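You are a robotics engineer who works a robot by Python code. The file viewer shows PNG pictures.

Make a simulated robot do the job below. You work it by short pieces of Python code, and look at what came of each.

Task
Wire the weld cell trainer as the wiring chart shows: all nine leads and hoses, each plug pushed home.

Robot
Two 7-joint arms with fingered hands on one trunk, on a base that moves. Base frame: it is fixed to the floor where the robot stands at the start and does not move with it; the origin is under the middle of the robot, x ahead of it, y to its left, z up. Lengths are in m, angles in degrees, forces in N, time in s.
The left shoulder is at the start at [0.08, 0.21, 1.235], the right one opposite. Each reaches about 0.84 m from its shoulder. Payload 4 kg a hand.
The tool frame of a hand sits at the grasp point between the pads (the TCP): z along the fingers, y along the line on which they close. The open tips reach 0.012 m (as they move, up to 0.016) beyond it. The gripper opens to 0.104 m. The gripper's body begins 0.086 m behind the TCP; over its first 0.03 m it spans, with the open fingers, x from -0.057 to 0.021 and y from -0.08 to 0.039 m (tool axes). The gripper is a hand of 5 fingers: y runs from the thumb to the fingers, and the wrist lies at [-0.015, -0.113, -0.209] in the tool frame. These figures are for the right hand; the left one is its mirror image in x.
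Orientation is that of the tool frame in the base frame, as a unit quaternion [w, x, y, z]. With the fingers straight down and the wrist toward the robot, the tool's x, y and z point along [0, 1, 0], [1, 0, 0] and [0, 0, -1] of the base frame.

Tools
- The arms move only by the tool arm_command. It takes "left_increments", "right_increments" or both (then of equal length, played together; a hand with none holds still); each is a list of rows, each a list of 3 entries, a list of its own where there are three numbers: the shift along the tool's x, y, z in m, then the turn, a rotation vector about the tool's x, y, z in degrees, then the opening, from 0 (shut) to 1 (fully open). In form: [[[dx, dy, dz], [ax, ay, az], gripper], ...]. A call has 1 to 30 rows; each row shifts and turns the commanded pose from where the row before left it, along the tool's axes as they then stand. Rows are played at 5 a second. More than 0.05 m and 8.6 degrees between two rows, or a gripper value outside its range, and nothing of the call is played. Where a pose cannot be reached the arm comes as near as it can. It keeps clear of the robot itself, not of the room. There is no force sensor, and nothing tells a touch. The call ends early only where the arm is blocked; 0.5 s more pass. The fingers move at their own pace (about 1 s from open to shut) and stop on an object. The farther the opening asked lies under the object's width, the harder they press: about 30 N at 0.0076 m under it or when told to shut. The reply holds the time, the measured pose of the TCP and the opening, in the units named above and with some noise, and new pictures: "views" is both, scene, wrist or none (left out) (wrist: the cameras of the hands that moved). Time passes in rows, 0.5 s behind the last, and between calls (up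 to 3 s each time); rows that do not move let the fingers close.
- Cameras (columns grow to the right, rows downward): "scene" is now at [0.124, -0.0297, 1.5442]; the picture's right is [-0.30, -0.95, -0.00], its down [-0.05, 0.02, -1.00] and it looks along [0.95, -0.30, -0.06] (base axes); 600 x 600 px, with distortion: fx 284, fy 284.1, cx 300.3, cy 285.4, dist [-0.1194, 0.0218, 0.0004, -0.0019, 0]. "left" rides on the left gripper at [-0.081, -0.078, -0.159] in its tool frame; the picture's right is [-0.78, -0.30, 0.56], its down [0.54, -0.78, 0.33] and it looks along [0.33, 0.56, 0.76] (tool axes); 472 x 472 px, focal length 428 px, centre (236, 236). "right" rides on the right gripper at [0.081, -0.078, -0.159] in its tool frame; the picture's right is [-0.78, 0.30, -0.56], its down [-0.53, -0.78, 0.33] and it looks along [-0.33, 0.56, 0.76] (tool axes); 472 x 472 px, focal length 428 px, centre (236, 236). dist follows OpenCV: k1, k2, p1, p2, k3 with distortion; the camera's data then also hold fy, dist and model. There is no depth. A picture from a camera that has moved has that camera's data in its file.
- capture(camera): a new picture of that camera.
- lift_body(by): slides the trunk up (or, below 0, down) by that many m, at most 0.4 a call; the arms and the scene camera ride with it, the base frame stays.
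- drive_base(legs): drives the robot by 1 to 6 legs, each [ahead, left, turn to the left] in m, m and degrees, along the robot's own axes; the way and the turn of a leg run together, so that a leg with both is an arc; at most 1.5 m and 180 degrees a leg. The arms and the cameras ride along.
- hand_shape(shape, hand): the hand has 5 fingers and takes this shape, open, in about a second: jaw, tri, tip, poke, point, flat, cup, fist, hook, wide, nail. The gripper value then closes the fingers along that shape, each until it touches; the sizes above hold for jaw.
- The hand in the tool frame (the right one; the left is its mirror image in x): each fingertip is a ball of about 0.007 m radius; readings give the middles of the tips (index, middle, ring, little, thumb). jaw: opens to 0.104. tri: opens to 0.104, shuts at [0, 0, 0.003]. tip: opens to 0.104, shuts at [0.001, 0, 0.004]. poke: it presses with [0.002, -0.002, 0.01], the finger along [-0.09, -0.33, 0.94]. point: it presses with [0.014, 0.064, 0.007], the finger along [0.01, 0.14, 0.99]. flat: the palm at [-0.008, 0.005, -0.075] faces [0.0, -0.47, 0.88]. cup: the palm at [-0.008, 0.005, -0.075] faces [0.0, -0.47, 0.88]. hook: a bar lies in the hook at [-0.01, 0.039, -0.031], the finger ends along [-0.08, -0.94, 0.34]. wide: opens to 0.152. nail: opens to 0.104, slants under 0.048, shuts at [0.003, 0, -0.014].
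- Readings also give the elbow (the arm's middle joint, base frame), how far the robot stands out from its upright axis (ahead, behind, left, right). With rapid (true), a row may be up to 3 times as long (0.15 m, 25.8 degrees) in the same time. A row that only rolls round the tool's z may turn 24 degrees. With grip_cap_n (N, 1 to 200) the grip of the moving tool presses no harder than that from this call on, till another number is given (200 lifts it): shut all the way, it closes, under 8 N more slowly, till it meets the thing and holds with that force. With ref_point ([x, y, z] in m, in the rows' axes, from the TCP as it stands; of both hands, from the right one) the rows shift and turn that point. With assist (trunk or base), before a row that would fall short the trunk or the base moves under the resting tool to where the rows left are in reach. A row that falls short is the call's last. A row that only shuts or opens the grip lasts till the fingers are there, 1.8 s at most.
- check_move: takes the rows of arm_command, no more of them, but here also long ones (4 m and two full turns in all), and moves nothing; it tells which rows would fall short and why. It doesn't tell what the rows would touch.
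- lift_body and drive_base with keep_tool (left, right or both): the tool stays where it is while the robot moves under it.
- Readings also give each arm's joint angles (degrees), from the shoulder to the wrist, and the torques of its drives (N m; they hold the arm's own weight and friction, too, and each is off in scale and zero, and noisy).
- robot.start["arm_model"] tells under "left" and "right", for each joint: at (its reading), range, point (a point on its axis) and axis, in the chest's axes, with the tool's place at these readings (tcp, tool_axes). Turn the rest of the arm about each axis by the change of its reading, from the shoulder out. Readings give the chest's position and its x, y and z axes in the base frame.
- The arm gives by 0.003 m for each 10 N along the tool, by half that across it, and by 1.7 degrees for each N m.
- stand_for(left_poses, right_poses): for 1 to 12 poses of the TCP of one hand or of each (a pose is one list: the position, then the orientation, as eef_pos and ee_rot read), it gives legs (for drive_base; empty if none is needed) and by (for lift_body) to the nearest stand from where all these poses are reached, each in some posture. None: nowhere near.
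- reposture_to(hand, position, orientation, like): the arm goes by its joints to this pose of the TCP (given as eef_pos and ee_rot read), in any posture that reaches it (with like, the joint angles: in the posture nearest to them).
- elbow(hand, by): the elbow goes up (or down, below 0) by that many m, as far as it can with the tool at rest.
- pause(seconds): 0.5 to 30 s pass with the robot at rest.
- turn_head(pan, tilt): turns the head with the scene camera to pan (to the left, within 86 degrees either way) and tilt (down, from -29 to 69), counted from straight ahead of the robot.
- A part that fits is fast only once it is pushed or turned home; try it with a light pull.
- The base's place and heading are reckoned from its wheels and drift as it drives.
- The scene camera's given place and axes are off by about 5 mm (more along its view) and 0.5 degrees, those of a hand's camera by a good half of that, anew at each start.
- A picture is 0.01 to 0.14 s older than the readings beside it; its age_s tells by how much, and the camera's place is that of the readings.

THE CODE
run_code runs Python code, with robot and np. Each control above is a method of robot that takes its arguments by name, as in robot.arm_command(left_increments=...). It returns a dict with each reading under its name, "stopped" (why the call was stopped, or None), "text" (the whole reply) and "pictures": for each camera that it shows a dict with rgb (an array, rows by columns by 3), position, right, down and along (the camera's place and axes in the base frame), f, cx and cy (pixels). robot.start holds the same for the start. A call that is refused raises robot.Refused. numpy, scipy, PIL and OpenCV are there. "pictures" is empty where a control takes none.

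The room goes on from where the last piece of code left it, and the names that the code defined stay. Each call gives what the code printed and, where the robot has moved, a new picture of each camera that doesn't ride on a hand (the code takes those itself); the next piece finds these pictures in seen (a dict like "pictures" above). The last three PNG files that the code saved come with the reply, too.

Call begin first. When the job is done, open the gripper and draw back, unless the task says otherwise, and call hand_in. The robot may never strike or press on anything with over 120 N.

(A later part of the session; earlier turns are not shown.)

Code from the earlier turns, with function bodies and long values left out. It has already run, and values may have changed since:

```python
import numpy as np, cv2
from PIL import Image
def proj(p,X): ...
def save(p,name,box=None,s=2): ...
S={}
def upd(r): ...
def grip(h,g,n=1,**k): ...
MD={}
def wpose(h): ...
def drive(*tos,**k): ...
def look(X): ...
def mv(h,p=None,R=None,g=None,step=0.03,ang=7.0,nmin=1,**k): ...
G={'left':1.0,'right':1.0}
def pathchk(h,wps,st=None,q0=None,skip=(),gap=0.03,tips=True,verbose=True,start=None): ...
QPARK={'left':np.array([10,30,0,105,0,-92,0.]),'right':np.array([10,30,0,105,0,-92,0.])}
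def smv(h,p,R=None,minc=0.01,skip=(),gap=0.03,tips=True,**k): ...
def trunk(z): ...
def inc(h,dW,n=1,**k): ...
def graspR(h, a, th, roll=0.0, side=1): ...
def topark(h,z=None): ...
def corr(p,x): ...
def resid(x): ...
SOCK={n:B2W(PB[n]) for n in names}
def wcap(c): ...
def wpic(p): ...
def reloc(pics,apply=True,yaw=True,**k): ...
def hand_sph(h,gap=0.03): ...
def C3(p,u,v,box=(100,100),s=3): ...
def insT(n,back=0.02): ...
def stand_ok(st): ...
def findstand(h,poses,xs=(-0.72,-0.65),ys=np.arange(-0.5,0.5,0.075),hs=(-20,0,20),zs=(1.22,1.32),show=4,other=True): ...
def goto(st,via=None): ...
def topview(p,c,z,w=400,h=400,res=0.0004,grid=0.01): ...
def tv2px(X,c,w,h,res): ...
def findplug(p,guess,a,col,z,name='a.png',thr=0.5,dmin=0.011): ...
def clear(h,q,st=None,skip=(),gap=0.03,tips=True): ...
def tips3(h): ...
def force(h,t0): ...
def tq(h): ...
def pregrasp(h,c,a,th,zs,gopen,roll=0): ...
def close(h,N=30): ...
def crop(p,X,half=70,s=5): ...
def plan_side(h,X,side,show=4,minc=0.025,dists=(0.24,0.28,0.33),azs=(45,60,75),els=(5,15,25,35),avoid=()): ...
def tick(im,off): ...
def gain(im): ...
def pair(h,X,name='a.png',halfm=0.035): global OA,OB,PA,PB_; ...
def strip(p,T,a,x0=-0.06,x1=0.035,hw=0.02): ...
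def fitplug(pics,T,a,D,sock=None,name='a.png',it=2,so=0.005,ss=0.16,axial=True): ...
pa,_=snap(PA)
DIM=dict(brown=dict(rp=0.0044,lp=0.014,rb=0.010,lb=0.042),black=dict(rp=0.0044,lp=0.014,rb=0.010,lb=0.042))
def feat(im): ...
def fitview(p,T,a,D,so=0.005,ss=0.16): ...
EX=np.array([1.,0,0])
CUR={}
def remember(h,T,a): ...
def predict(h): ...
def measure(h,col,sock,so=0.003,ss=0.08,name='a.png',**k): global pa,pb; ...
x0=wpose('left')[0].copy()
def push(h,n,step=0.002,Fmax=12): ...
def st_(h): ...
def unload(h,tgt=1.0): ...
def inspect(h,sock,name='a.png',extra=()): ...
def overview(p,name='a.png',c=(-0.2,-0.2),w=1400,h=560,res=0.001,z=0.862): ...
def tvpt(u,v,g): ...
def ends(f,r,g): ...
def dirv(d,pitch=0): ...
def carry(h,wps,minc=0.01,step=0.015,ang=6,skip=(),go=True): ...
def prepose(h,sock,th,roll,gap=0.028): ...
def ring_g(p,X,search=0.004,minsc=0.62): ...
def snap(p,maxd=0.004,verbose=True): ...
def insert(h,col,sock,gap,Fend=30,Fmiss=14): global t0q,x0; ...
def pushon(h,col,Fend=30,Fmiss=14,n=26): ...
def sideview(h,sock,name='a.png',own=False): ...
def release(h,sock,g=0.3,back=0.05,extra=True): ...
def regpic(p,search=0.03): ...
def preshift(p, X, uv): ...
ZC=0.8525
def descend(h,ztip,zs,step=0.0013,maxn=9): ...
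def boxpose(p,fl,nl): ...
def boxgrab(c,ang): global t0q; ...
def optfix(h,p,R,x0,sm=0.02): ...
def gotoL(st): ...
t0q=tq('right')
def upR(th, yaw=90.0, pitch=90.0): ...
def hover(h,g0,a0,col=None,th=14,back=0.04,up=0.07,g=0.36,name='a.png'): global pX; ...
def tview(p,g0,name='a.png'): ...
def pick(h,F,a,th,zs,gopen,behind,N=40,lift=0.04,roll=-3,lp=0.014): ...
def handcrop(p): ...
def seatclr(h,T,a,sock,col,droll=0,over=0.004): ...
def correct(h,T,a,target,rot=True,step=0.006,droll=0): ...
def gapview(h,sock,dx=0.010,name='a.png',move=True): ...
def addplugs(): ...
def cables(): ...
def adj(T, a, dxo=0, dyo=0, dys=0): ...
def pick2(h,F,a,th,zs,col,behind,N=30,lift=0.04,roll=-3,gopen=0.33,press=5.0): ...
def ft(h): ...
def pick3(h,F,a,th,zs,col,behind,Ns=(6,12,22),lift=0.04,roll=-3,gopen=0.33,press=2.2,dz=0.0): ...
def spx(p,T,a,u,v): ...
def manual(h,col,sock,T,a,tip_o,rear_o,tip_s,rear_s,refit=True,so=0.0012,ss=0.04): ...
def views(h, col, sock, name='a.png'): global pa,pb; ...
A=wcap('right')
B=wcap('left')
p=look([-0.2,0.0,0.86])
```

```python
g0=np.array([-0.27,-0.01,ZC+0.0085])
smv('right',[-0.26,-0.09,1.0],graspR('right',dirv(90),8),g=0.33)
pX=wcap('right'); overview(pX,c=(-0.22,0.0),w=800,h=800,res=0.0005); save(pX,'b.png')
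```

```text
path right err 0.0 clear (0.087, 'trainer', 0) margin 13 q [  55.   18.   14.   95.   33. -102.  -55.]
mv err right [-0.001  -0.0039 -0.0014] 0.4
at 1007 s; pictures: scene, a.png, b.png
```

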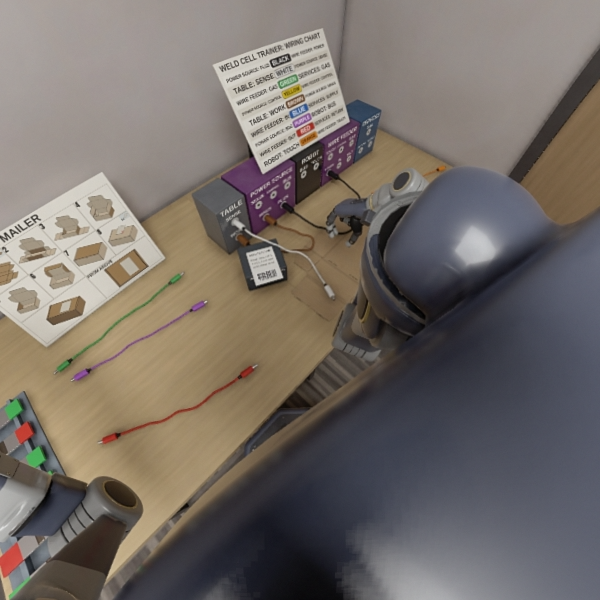

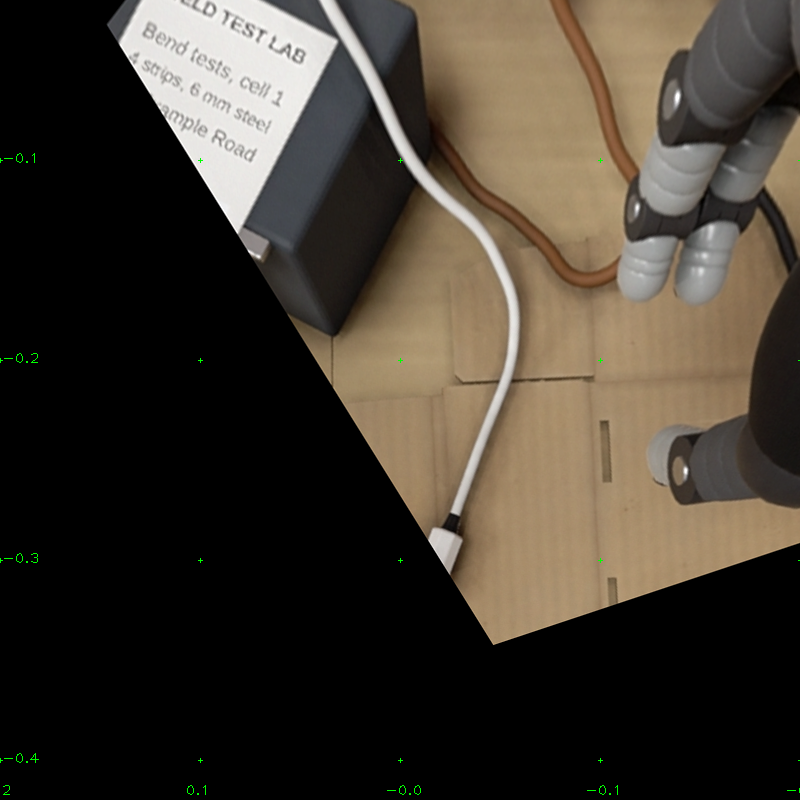

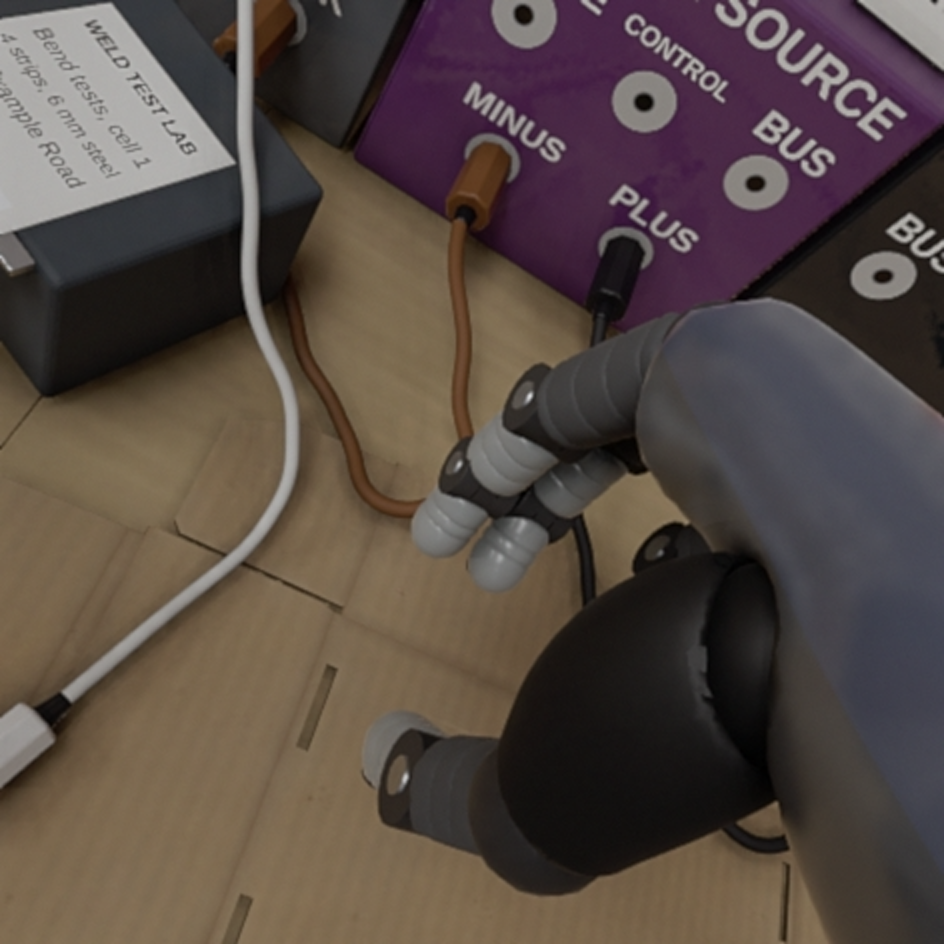

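```python
print(MD['left']['rng'])
g0=np.array([-0.302,-0.017,ZC+0.0085]); a0=dirv(157)
CUR['at']=graspR('left',EX,6).T@EX; CUR['Tt']=np.array([0,0,0.0035])+CUR['at']*0.031
pi_,Ri=prepose('left','P_SENSE',6,10,gap=-0.014)
P=[(g0,graspR('left',dirv(157),6)),(np.array([-0.28,-0.05,0.92]),graspR('left',dirv(200),6)),(np.array([-0.24,-0.09,0.95]),graspR('left',dirv(245),6)),(np.array([-0.18,-0.09,0.97]),graspR('left',dirv(290),6)),(np.array([-0.12,-0.06,0.97]),graspR('left',dirv(330),6)),(pi_,Ri)]
for st in ([-0.65,-0.35,0,1.33],[-0.65,-0.25,0,1.33],[-0.65,-0.15,0,1.33],[-0.70,-0.3,0,1.3],[-0.65,-0.35,-15,1.33],[-0.65,-0.25,-15,1.33]):
    print(st,stand_ok(st[:3])); q=QPARK['left']; pathchk('left',[(g0+[0,0,0.1],graspR('left',dirv(-150),6)),(g0+[0,0,0.06],graspR('left',dirv(157),6)),P[0]],st=st,q0=q,skip=('table','card'))
    e,w,q=pathchk('left',[(g0+[0,0,0.1],graspR('left',dirv(-150),6)),(g0+[0,0,0.06],graspR('left',dirv(157),6))]+P,st=st,q0=q,skip=('table','card'),tips=False)
```

```text
[[-107.  107.]
 [ -66.  124.]
 [-147.  147.]
 [   2.  147.]
 [-164.  164.]
 [-115.  115.]
 [-172.  172.]]
[-0.65, -0.35, 0, 1.33] 0.05
path left err 0.0002 clear (0.062, 'label', 16) margin 1 q [  70.   39.  -71.   65.   66. -106. -118.]
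path left err 0.0002 clear (0.001, 'trainer', 3) margin 1 q [ 15.  59. -37.  41.   4. -92. 100.]
[-0.65, -0.25, 0, 1.33] 0.05
path left err 0.0002 clear (0.062, 'label', 16) margin 1 q [  63.   27.  -67.   76.   58. -106. -106.]
path left err 0.0002 clear (0.001, 'trainer', 3) margin 1 q [  3.  60. -36.  38.   3. -96. 109.]
[-0.65, -0.15, 0, 1.33] 0.05
path left err 0.0001 clear (0.062, 'label', 16) margin 1 q [  37.   16.  -45.   80.   46. -106.  -99.]
path left err 0.0001 clear (0.001, 'trainer', 3) margin 1 q [-13.  65. -24.  25.  -5. -94. 115.]
[-0.7, -0.3, 0, 1.3] 0.1
path left err 0.0001 clear (0.062, 'label', 16) margin 1 q [  55.   41.  -62.   64.   67. -107. -109.]
path left err 0.0001 clear (0.001, 'trainer', 3) margin 1 q [  0.  73. -28.  14.  -0. -84. 101.]
[-0.65, -0.35, -15, 1.33] 0.024
path left err 0.0185 clear (0.062, 'label', 16) margin 1 q [ 100.   40.  -83.   72.   68. -106. -121.]
path left err 0.0185 clear (0.001, 'trainer', 3) margin 1 q [ 42.  50. -43.  60.   4. -98.  98.]
[-0.65, -0.25, -15, 1.33] 0.024
path left err 0.0219 clear (0.062, 'label', 16) margin 1 q [ 100.   29.  -86.   84.   61. -106. -109.]
path left err 0.3688 clear (0.046, 'blk', 4) margin 1 q [106. -30. -85.  98. -72. -97.  45.]
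at 1007 s; pictures: none, as the robot has not moved
```

```python
Rk=graspR('right',dirv(60),0)
smv('right',[-0.318,0.035,0.90],Rk,g=0.0,skip=('card',)); mv('right',[-0.318,0.035,0.8665],Rk,step=0.012); print(tips3('right'))
inc('right',[-0.0,-0.06,0],8); inc('right',[0.02,-0.04,0],5); inc('right',[0,0.01,0.07],4); print(tips3('right'))
G['right']=0.3; topark('right')
drive([-0.71,0.38,0],[-0.71,-0.27,0]); p=goto([-0.655,-0.27,0,1.33]); p=look([-0.2,-0.05,0.86]); overview(p,c=(-0.2,-0.05),w=1000,h=900,res=0.0006)
```

```text
path right err 0.0001 clear (0.039, 'table', 1) margin 16 q [ 48. -30.  -1. 116.  13. -51. -23.]
[[-0.3135  0.0432  0.8632]
 [-0.3289  0.0289  0.8676]
 [-0.311   0.0308  0.8676]]
[[-0.2956 -0.0456  0.9326]
 [-0.3093 -0.0608  0.9371]
 [-0.2911 -0.0589  0.9383]]
path right err 0.0 clear (0.069, 'blk', 0) margin 24 q [ 30.  32. -25. 105.   8. -91.  10.]
right [10.2, 29.9, -0.6, 105.9, -0.2, -92.5, 0.6] [-0.0525  0.1109  1.1214]
base [-0.7114 -0.2592  0.5206]
base [-0.6571 -0.2703 -0.1794]
reloc n 11 d [-0.8  8.  -0. ] yaw 0.3 rms px 0.06
base [-0.6563 -0.2747 -0.4837] 0.056
at 1031 s; pictures: scene, a.png
```

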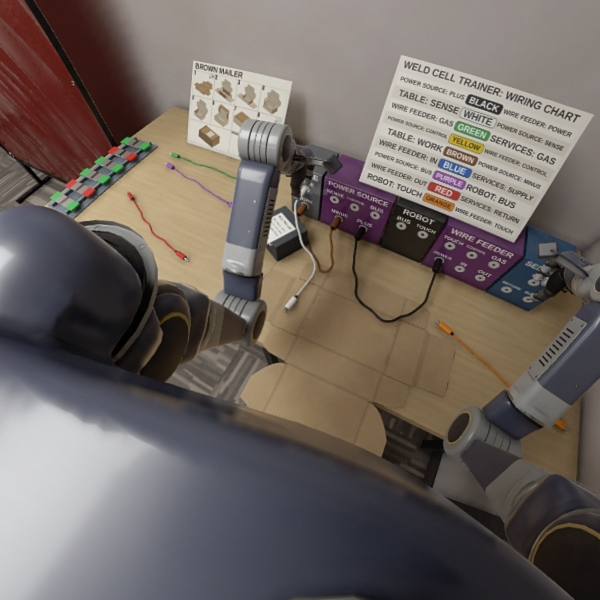

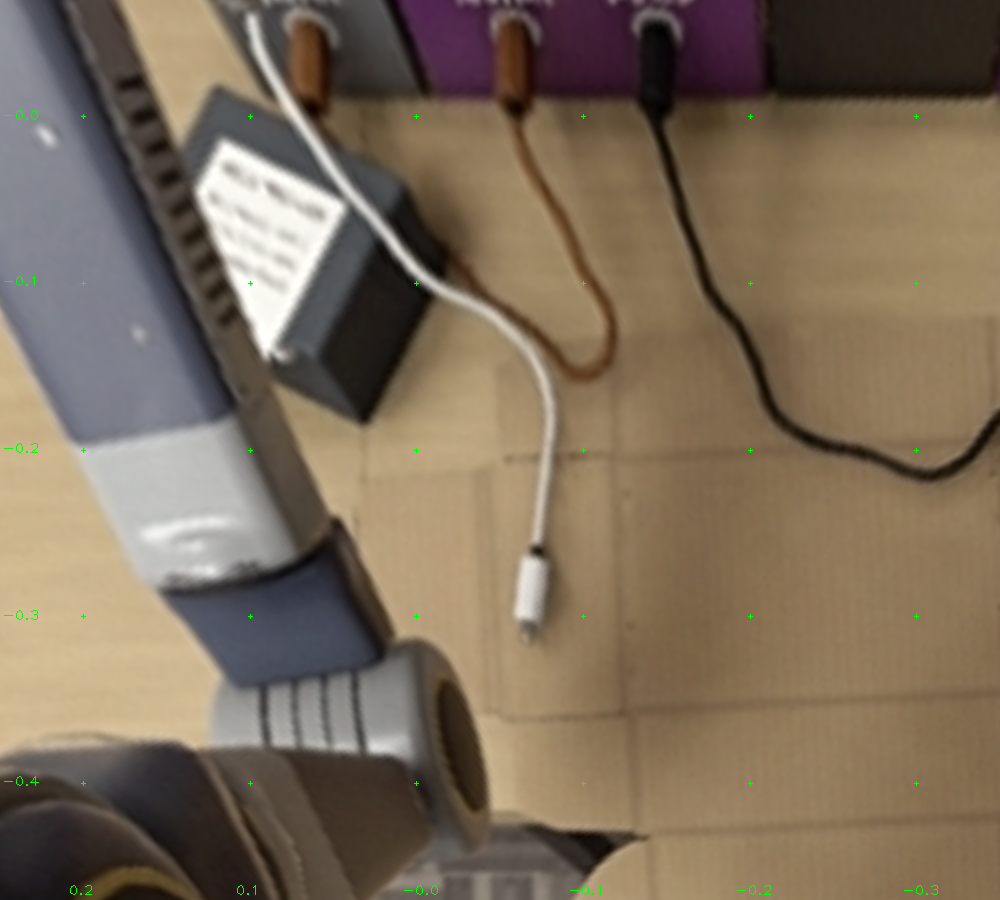

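```python
g0=np.array([-0.284,-0.068,ZC+0.0085]); a0=dirv(173)
W=[(g0+[0.02,0,0.12],graspR('left',dirv(-140),6)),(g0+[0.03,0,0.07],graspR('left',a0,6)),(g0,graspR('left',a0,6))]
for n in (1,2,3): pathchk('left',W[:n],start=wpose('left'),skip=('table','card'))
pi_,Ri=prepose('left','P_SENSE',6,10,gap=0.03)
W2=[(np.array([-0.27,-0.09,0.93]),graspR('left',dirv(205),6)),(np.array([-0.22,-0.11,0.96]),graspR('left',dirv(255),6)),(np.array([-0.15,-0.10,0.975]),graspR('left',dirv(305),6)),(np.array([-0.09,-0.06,0.975]),graspR('left',dirv(345),6,-8)),(pi_,Ri)]
for n in range(1,6): pathchk('left',W+W2[:n],start=wpose('left'),skip=('table','card'))
```

```text
path left err 0.0 clear (0.109, 'blk', 1) margin 9 q [  20.    9.    3.  108.   38. -106.  -56.]
path left err 0.0001 clear (0.086, 'blk', 8) margin 1 q [  35.   24.  -26.   81.   48. -114.  -91.]
path left err 0.0001 clear (0.075, 'blk', 19) margin 1 q [  39.   16.  -28.   77.   42. -107. -101.]
path left err 0.0001 clear (0.075, 'blk', 19) margin 1 q [  39.    8.  -23.   99.   42. -101.  -68.]
path left err 0.0001 clear (0.075, 'blk', 19) margin 1 q [ 32.   1. -27. 112.  17. -79. -15.]
path left err 0.0001 clear (0.075, 'blk', 19) margin 1 q [ 16.  16. -34. 101. -17. -88.  53.]
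path left err 0.0001 clear (0.04, 'blk', 1) margin 1 q [   6.   37.  -24.   75.  -15. -103.   87.]
path left err 0.0001 clear (0.036, 'pl_T_SENSE', 3) margin 1 q [   3.   48.  -19.   55.  -14. -101.  100.]
at 1031 s; pictures: none, as the robot has not moved
```

```python
trunk(1.385)
carry('left',W[:1],skip=('table','card'),step=0.03)
hover('left',g0,a0,th=6,up=0.06)
```

```text
path left err 0.0 clear (0.12, 'blk', 1) margin 18 q [ 20.   5.   3. 102.  37. -97. -62.]
end err [0.7 0.5 2.4] 0.4 width 0.0327 [19.9, 5.0, 3.0, 102.4, 37.2, -98.2, -62.3]
path left err 0.0 clear (0.059, 'table', 1) margin 6 q [  19.   22.   -5.   70.   36. -109. -102.]
at 1037 s; pictures: scene, a.png
```

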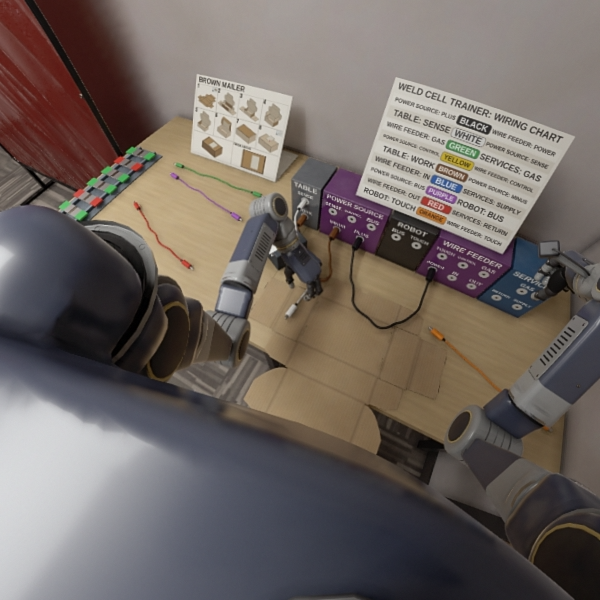

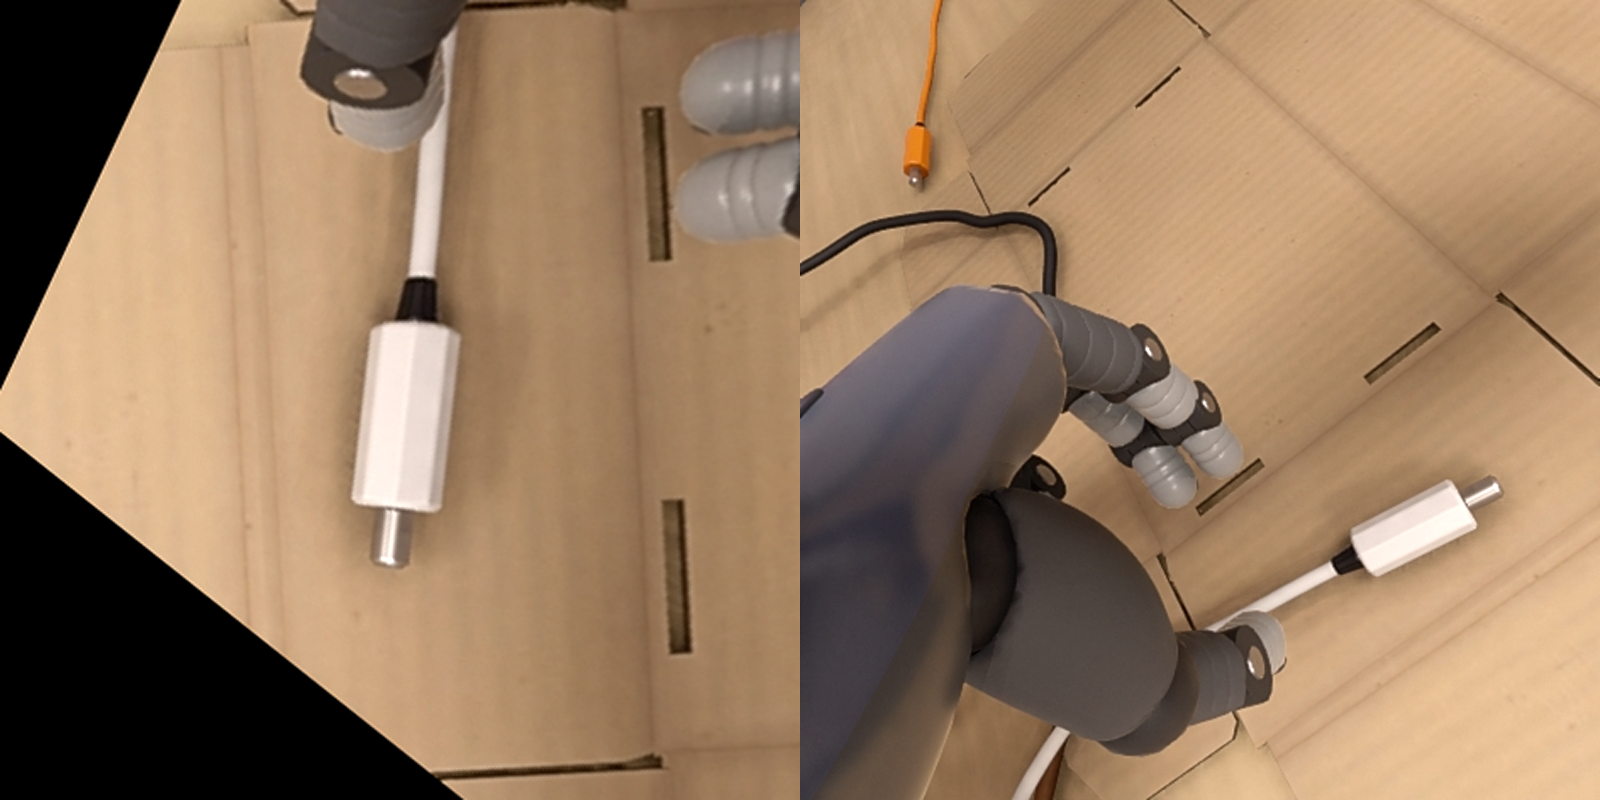

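```python
F_,a_=ends((397,506),(415,327),g0)
pick3('left',F_,a_,5,ZC,'white',0.021,Ns=(6,10),press=1.8)
```

```text
front [-0.3053 -0.0675  0.861 ] len 0.036 dir 174.3
path left err 0.0 clear (0.082, 'blk', 8) margin 7 q [  22.   14.   -3.   75.   37. -108. -107.]
0.8623|0.3 0.8614|-0.4 0.8612|-2.3 tips [0.8634 0.8628 0.8612]
6 0.0096 [[-7.9, 13.2, 4.6], [9.2, 13.5, 3.5], [-0.9, -13.5, 2.6]] [0.8629 0.8626 0.8628] [-0.7 -0.3 -1.9]
10 0.0084 [[-7.9, 13.2, 4.6], [7.9, 12.0, 4.4], [-1.6, -13.3, 3.7]] [0.8629 0.8617 0.8618] [-0.9 -0.3 -2.5]
lifted 0.0083 [[-7.9, 13.2, 4.6], [7.5, 13.8, 5.2], [-0.3, -12.5, 3.0]]
at 1046 s; pictures: scene, a.png
```

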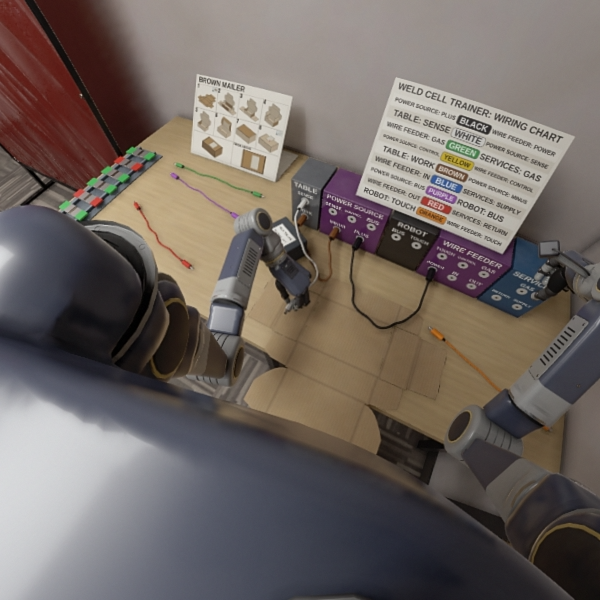

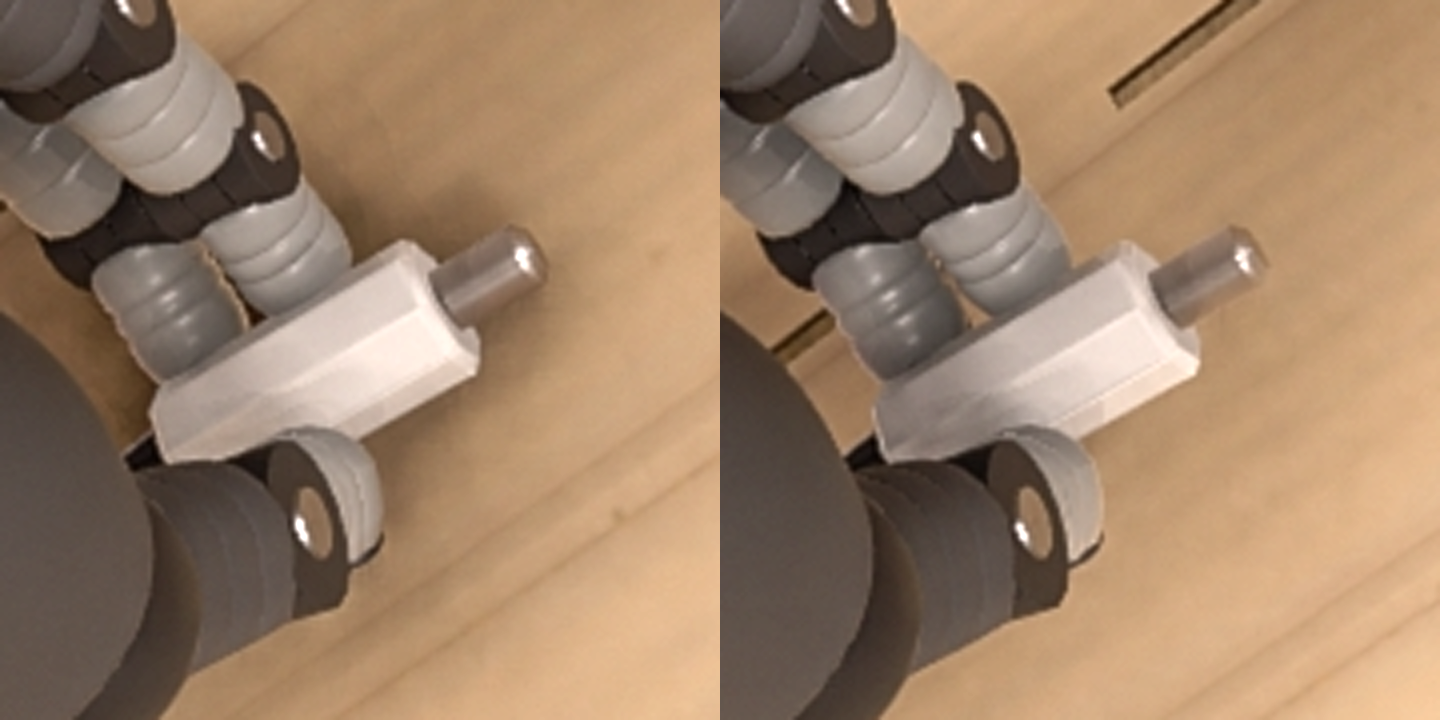

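```python
pi_,Ri=prepose('left','P_SENSE',5,10,gap=0.07)
W2=[(np.array([-0.27,-0.09,0.93]),graspR('left',dirv(205),5)),(np.array([-0.22,-0.11,0.96]),graspR('left',dirv(255),5)),(np.array([-0.16,-0.10,0.975]),graspR('left',dirv(305),5)),(np.array([-0.11,-0.065,0.975]),graspR('left',dirv(345),5,-8)),(pi_,Ri)]
carry('left',W2,step=0.015,ang=7,skip=('table','card')); print(ft('left'))
sv=plan_side('right',SOCK['P_SENSE']-[0.035,0,0],-1,show=6,avoid=cables(),els=(5,15,25),azs=(50,60,75),minc=0.03)
Image.fromarray(handcrop(wcap('left'))).save('a.png')
```

```text
path left err 0.0 clear (0.032, 'blk', 1) margin 8 q [ -3.  37.  -6.  61. -24. -98.  97.]
end err [ 1.7 -2.5  0.3] 0.3 width 0.0096 [-4.3, 37.0, -4.7, 61.9, -25.1, -97.7, 96.6]
[[-8.0, 12.6, 2.9], [8.8, 12.1, 3.9], [-0.3, -12.5, 3.0]]
4.47 (0.33, 60, 5, -180) [-63.  14.  47.  70.  78. -39. 119.] (0.038, 'other', 1)
4.51 (0.28, 60, 25, 60) [-24.  27.   4.  43.  78. -35.  -1.] (0.033, 'pl_P_PLUS', 4)
4.65 (0.33, 50, 5, -140) [  21.   25.  -73.   76.   64.   -4. -146.] (0.031, 'other', 1)
4.69 (0.28, 75, 25, 80) [-22.  37.  16.  30.  68. -54.  10.] (0.031, 'pl_P_PLUS', 7)
4.69 (0.28, 75, 25, 100) [-28.  31.  19.  43.  62. -54.  39.] (0.033, 'other', 0)
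4.72 (0.33, 75, 5, 140) [-34.  25.  39.  44.  77. -66.  59.] (0.068, 'other', 0)
at 1053 s; pictures: scene, a.png
```

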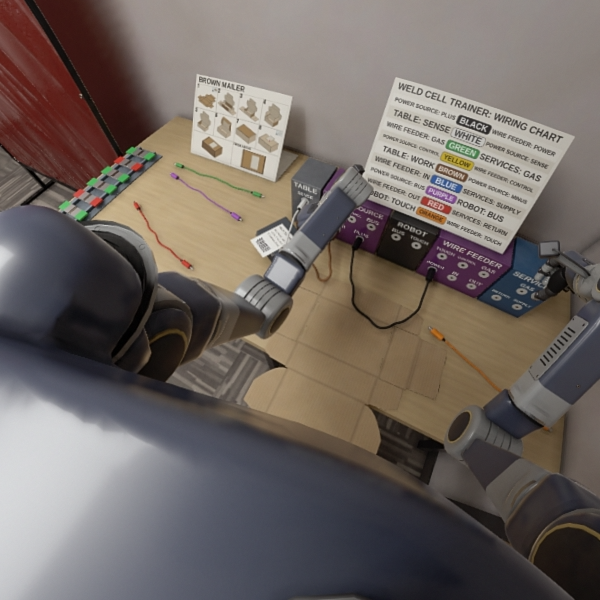

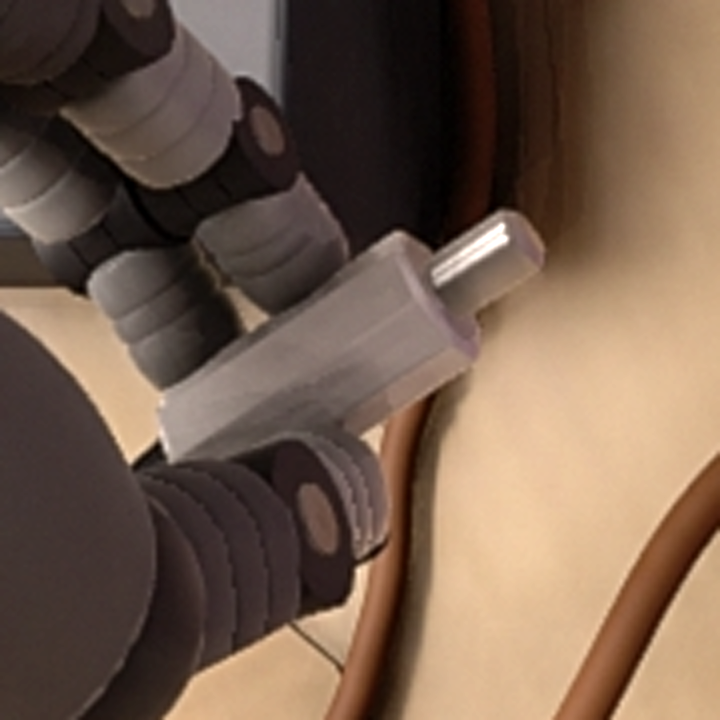

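```python
mv('right',sv[5][4],sv[5][5],g=0.3)
T,a=views('left','white','P_SENSE'); save(pa,'b.png')
```

```text
snap left ['P_SENSE'] 0 [ 0.8 -0.1  0.1] [ 0.01  0.02 -0.  ] res px 0.01
snap right ['P_SENSE', 'P_CTRL', 'P_BUS'] 0 [ 1.2 -1.  -0.6] [ 0.03 -0.01  0.  ] res px 0.08
pred tip-socket [-68.   -2.4   0.3]
at 1058 s; pictures: scene, a.png, b.png
```

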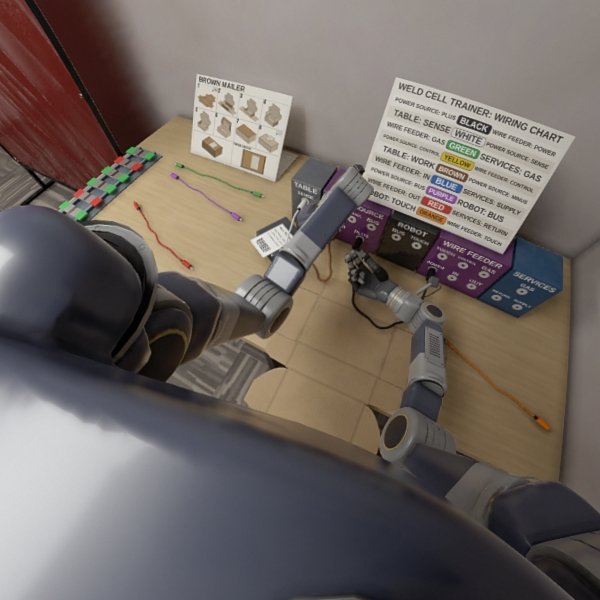

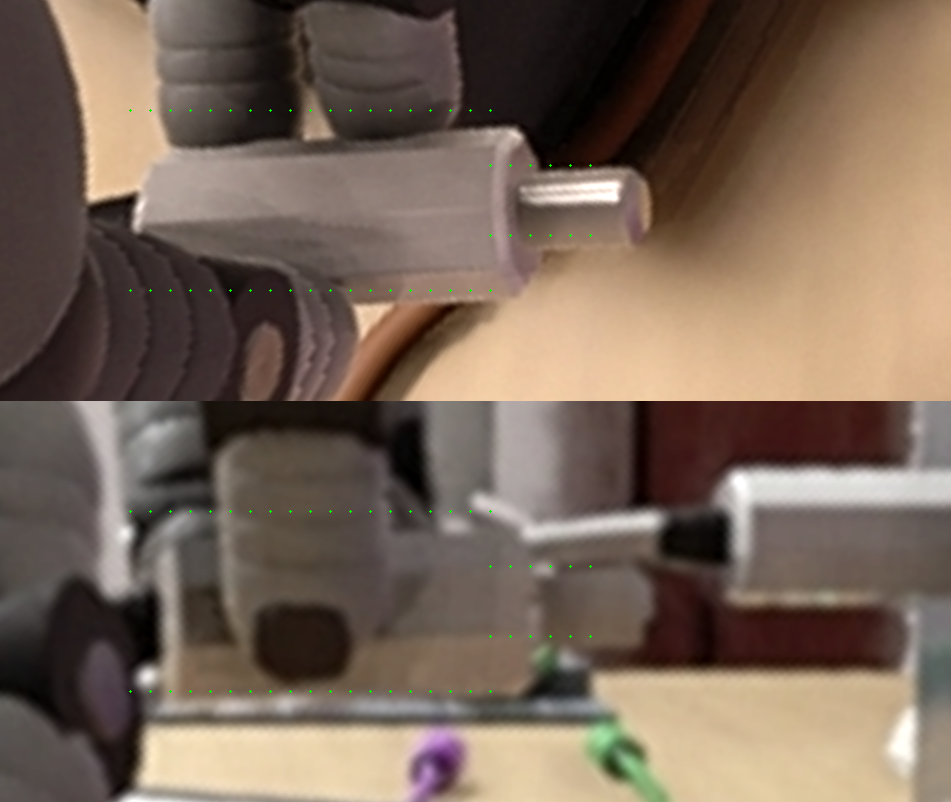

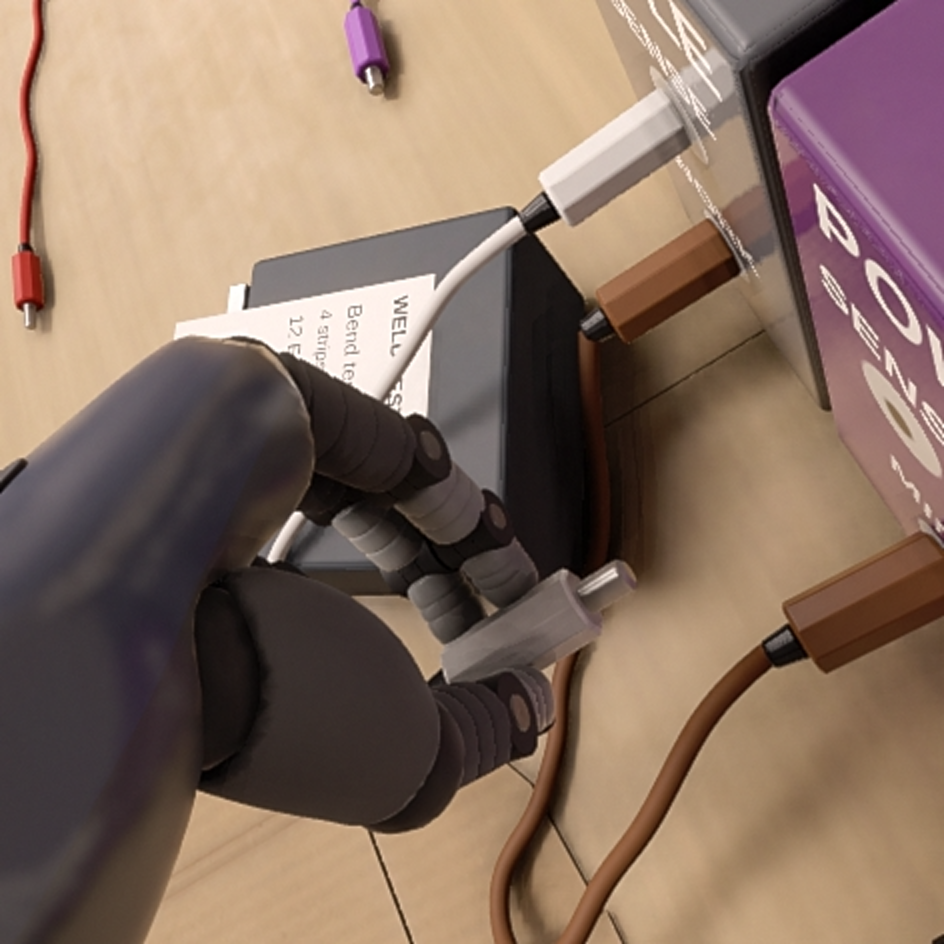

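```python
T,a=manual('left','white','P_SENSE',T,a,(638,207),(165,233),(648,610),(167,618),refit=False); print(CUR)
correct('left',T,a,SOCK['P_SENSE']-[0.045,0,0],step=0.008)
T,a=views('left','white','P_SENSE')
```

```text
len 0.0478 res px 1.1 0.4 tip-socket [-63.8  -0.7  -0.7] yaw,pitch [2.9 0.7]
{'Tt': array([-0.036 ,  0.0019,  0.0073]), 'at': array([-0.9964,  0.0543,  0.0648])}
snap left NONE
snap right ['P_CTRL', 'P_SENSE'] 1 [ 2.9 -0.7 -2.4] [ 0.04 -0.04  0.01] res px 0.07
pred tip-socket [-45.4   2.5  -1. ]
at 1059 s; pictures: scene, a.png
```

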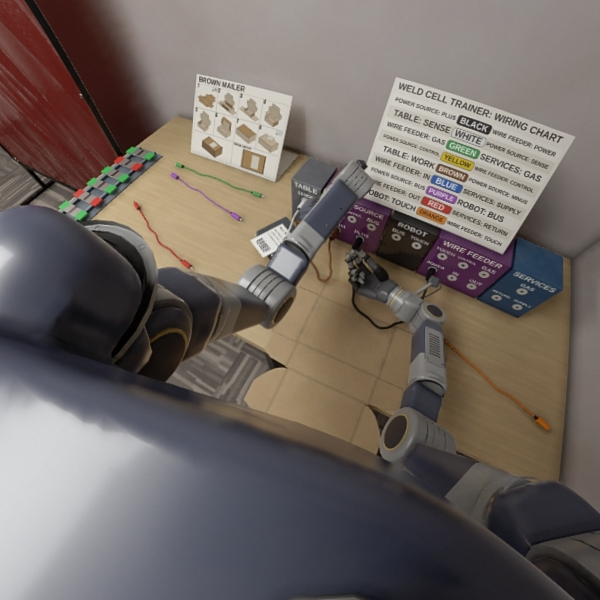

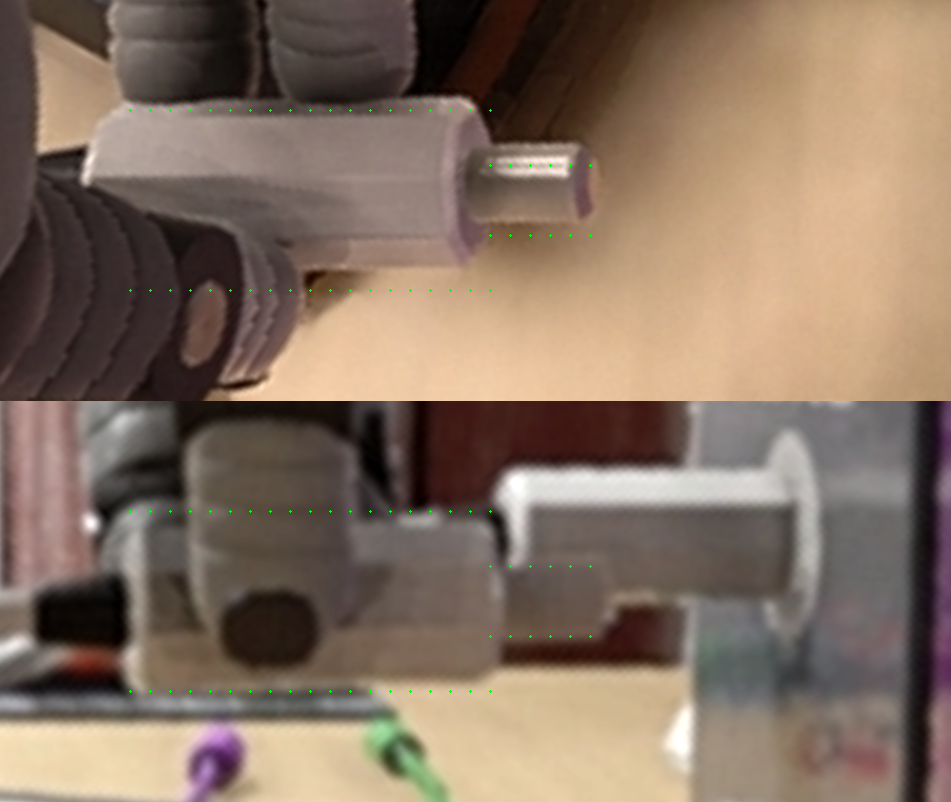

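```python
T,a=manual('left','white','P_SENSE',T,a,(587,181),(120,187),(607,596),(130,606),refit=False); print(CUR)
def servo(h,target,n=5,tol=0.0005,gain_=0.8):
    target=np.array(target,float); log=[]
    for i in range(n):
        e=target-predict(h)[0]; log.append((e*1000).round(1).tolist())
        if np.abs(e[1:]).max()<tol and abs(e[0])<0.002: break
        k=int(max(1,np.ceil(np.linalg.norm(e)/0.006))); inc(h,[e[0],e[1]*gain_,e[2]*gain_],k)
    print('servo',log,(1000*(target-predict(h)[0])).round(1))
servo('left',SOCK['P_SENSE']-[0.012,0,0])
T,a=views('left','white','P_SENSE')
```

```text
len 0.0474 res px 2.6 1.4 tip-socket [-45.5   1.4   0.7] yaw,pitch [0.2 1.2]
{'Tt': array([-0.036 ,  0.0006,  0.0058]), 'at': array([-0.9978,  0.0477,  0.0463])}
servo [[33.5, -1.4, -0.7], [0.8, -0.1, -1.2], [-1.4, 0.4, 0.6], [0.0, 0.2, 0.0]] [0.  0.2 0. ]
snap left NONE
snap right ['P_SENSE', 'P_CTRL'] 2 [ 3.  -0.7 -2.2] [ 0.07 -0.02  0.01] res px 0.11
pred tip-socket [-12.   -0.2  -0. ]
at 1062 s; pictures: scene, a.png
```

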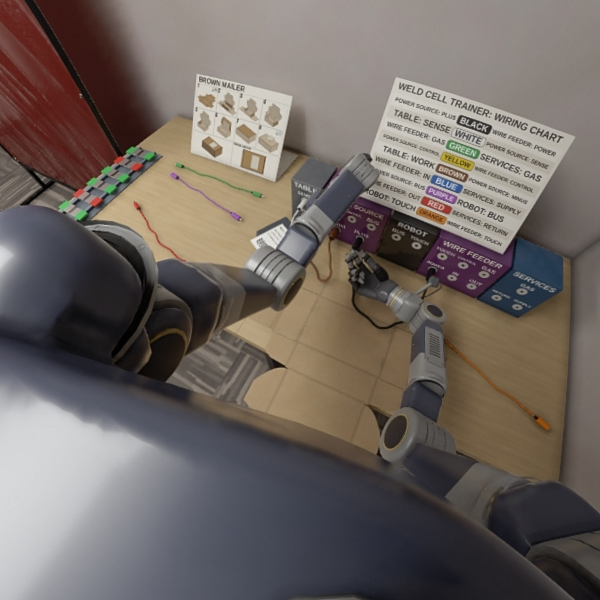

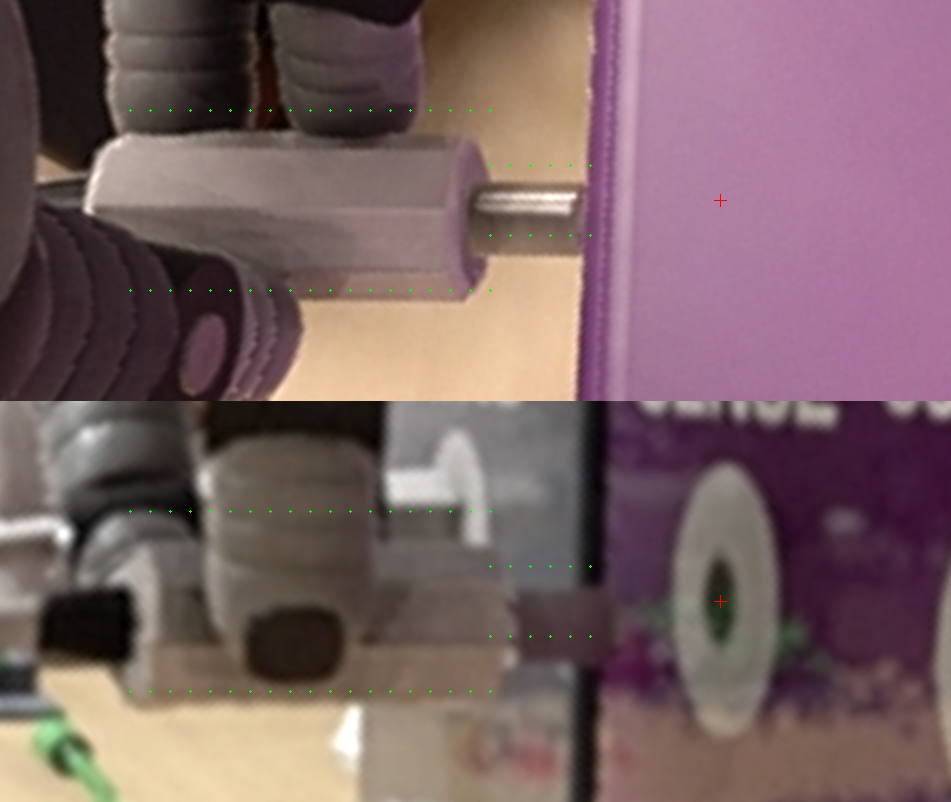

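```python
for i in range(3):
    upd(robot.pause(seconds=0.5)); p=wcap('left'); Tp=predict('left')[0]
    print(((Tp-SOCK['P_SENSE'])*1000).round(1),(np.array(p['position'])*1000).round(1),proj(p,Tp).round(1),proj(p,SOCK['P_SENSE']).round(1))
T,a=views('left','white','P_SENSE')
```

```text
[-12.   -0.2  -0.1] [  37.3  -96.2 1152. ] [314.8 282. ] [337.9 267.2]
[-12.   -0.2  -0. ] [  37.3  -96.2 1152.1] [314.8 282. ] [337.9 267.3]
[-12.   -0.2  -0. ] [  37.3  -96.2 1152.1] [314.8 282. ] [337.9 267.3]
snap left NONE
snap right ['P_SENSE', 'P_CTRL'] 2 [ 3.  -0.7 -2.2] [ 0.07 -0.02  0.01] res px 0.11
pred tip-socket [-12.   -0.2  -0. ]
at 1064 s; pictures: scene, a.png
```

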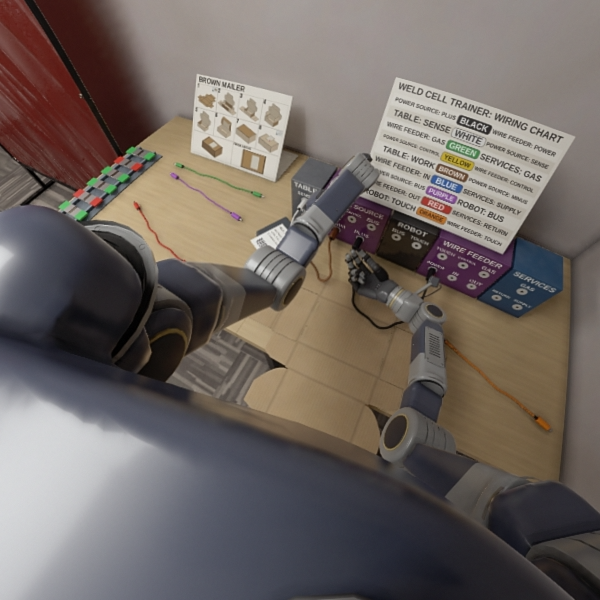

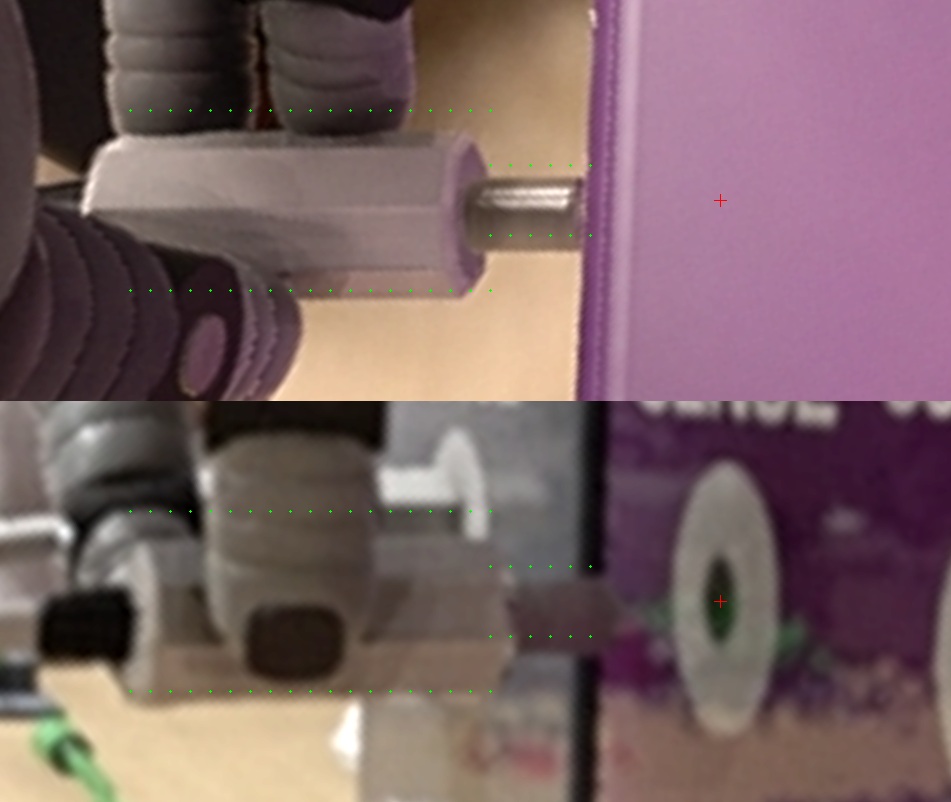

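```python
def push2(h,col,gap,Fend=24,Nfull=24,Fmiss=9,step=0.0015,n=24):
    # open-loop steps along +X; depth is judged from the command less the arm's give
    global t0q,x0
    lp=DIM[col]['lp']; inc(h,[gap-0.003,0,0],max(2,int((gap-0.003)/0.004))); t0q=tq(h); x0=wpose(h)[0]+[0.003,0,0]
    c=-0.003; log=[]; full=False
    for i in range(n):
        inc(h,[step,0,0]); c+=step; F=force(h,t0q); d=wpose(h)[0]-x0; log.append(f'{c*1e3:.0f}:{d[0]*1e3:.1f}|{F[0]:.0f},{F[1]:.0f},{F[2]:.0f}')
        if not full and (c>0.0055 or F[0]>5):
            if F[0]>Fmiss and d[0]<0.002: print('  '.join(log)); print('MISSED?'); return False
            grip(h,0.0,grip_cap_n=Nfull); full=True; log.append('GRIP')
        if F[0]>Fend or d[0]>lp+0.008: break
    print('  '.join(log)); print(ft(h)); return True
inc('left',[0,0.0011,0.0012],1)
ok=push2('left','white',0.011); sideview('left','P_SENSE')
```

```text
-2:-1.7|0,-0,-0  0:-0.6|-0,-0,1  2:0.7|1,0,0  3:1.8|2,1,-0  5:2.8|4,0,-1  6:4.6|6,-0,-1  GRIP  8:4.5|7,-1,-1  9:4.9|9,-1,-1  10:6.2|10,1,-2  12:6.8|12,0,-3  13:9.3|14,2,-3  15:10.1|12,2,-2  16:12.5|12,2,-3  18:14.4|10,2,-2  20:13.7|17,2,-3  21:16.2|15,2,-4  23:15.6|19,3,-5  24:15.2|23,3,-6  26:17.3|25,2,-7
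[[-7.6, 10.3, 3.2], [6.3, 11.2, 3.6], [4.1, -13.0, 2.8]]
at 1077 s; pictures: scene, a.png
```

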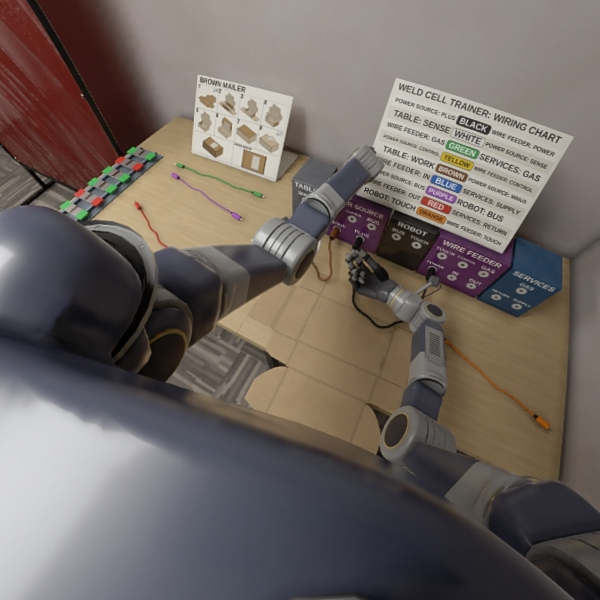

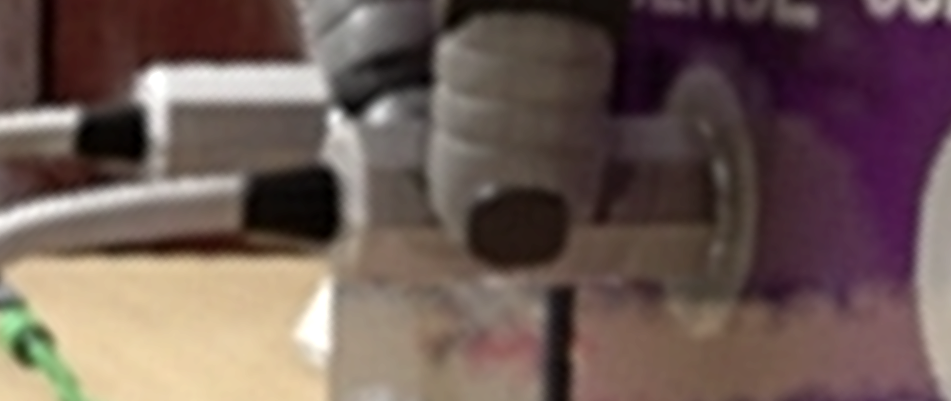

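```python
release('left','P_SENSE',g=0.28,back=0.045); addplugs()
```

```text
d [16.9  0.7  0.6] F [17.9  0.1 -5.2] plug dir [0.8 0.6] thumb [0.0041, -0.013, 0.0028]
  d [15.7  0.8 -0.1] F [ 9.5  0.6 -2. ] plug dir [0.4 0.9] thumb [0.0026, -0.0135, 0.0033]
  d [15.   0.7  0. ] F [ 3.3 -0.7  0.3] plug dir [0.4 1.1] thumb [0.0026, -0.0135, 0.0033]
  d [14.8 -0.4  0.8] F [-5.  -0.7  2.6] plug dir [0.2 1.2] thumb [0.0011, -0.0129, 0.0025]
snap left NONE
snap right ['P_CTRL'] 0 [ 2.4 -0.8 -0.9] [ 0.04 -0.03  0.  ] res px 0.03
at 1085 s; pictures: scene, a.png
```

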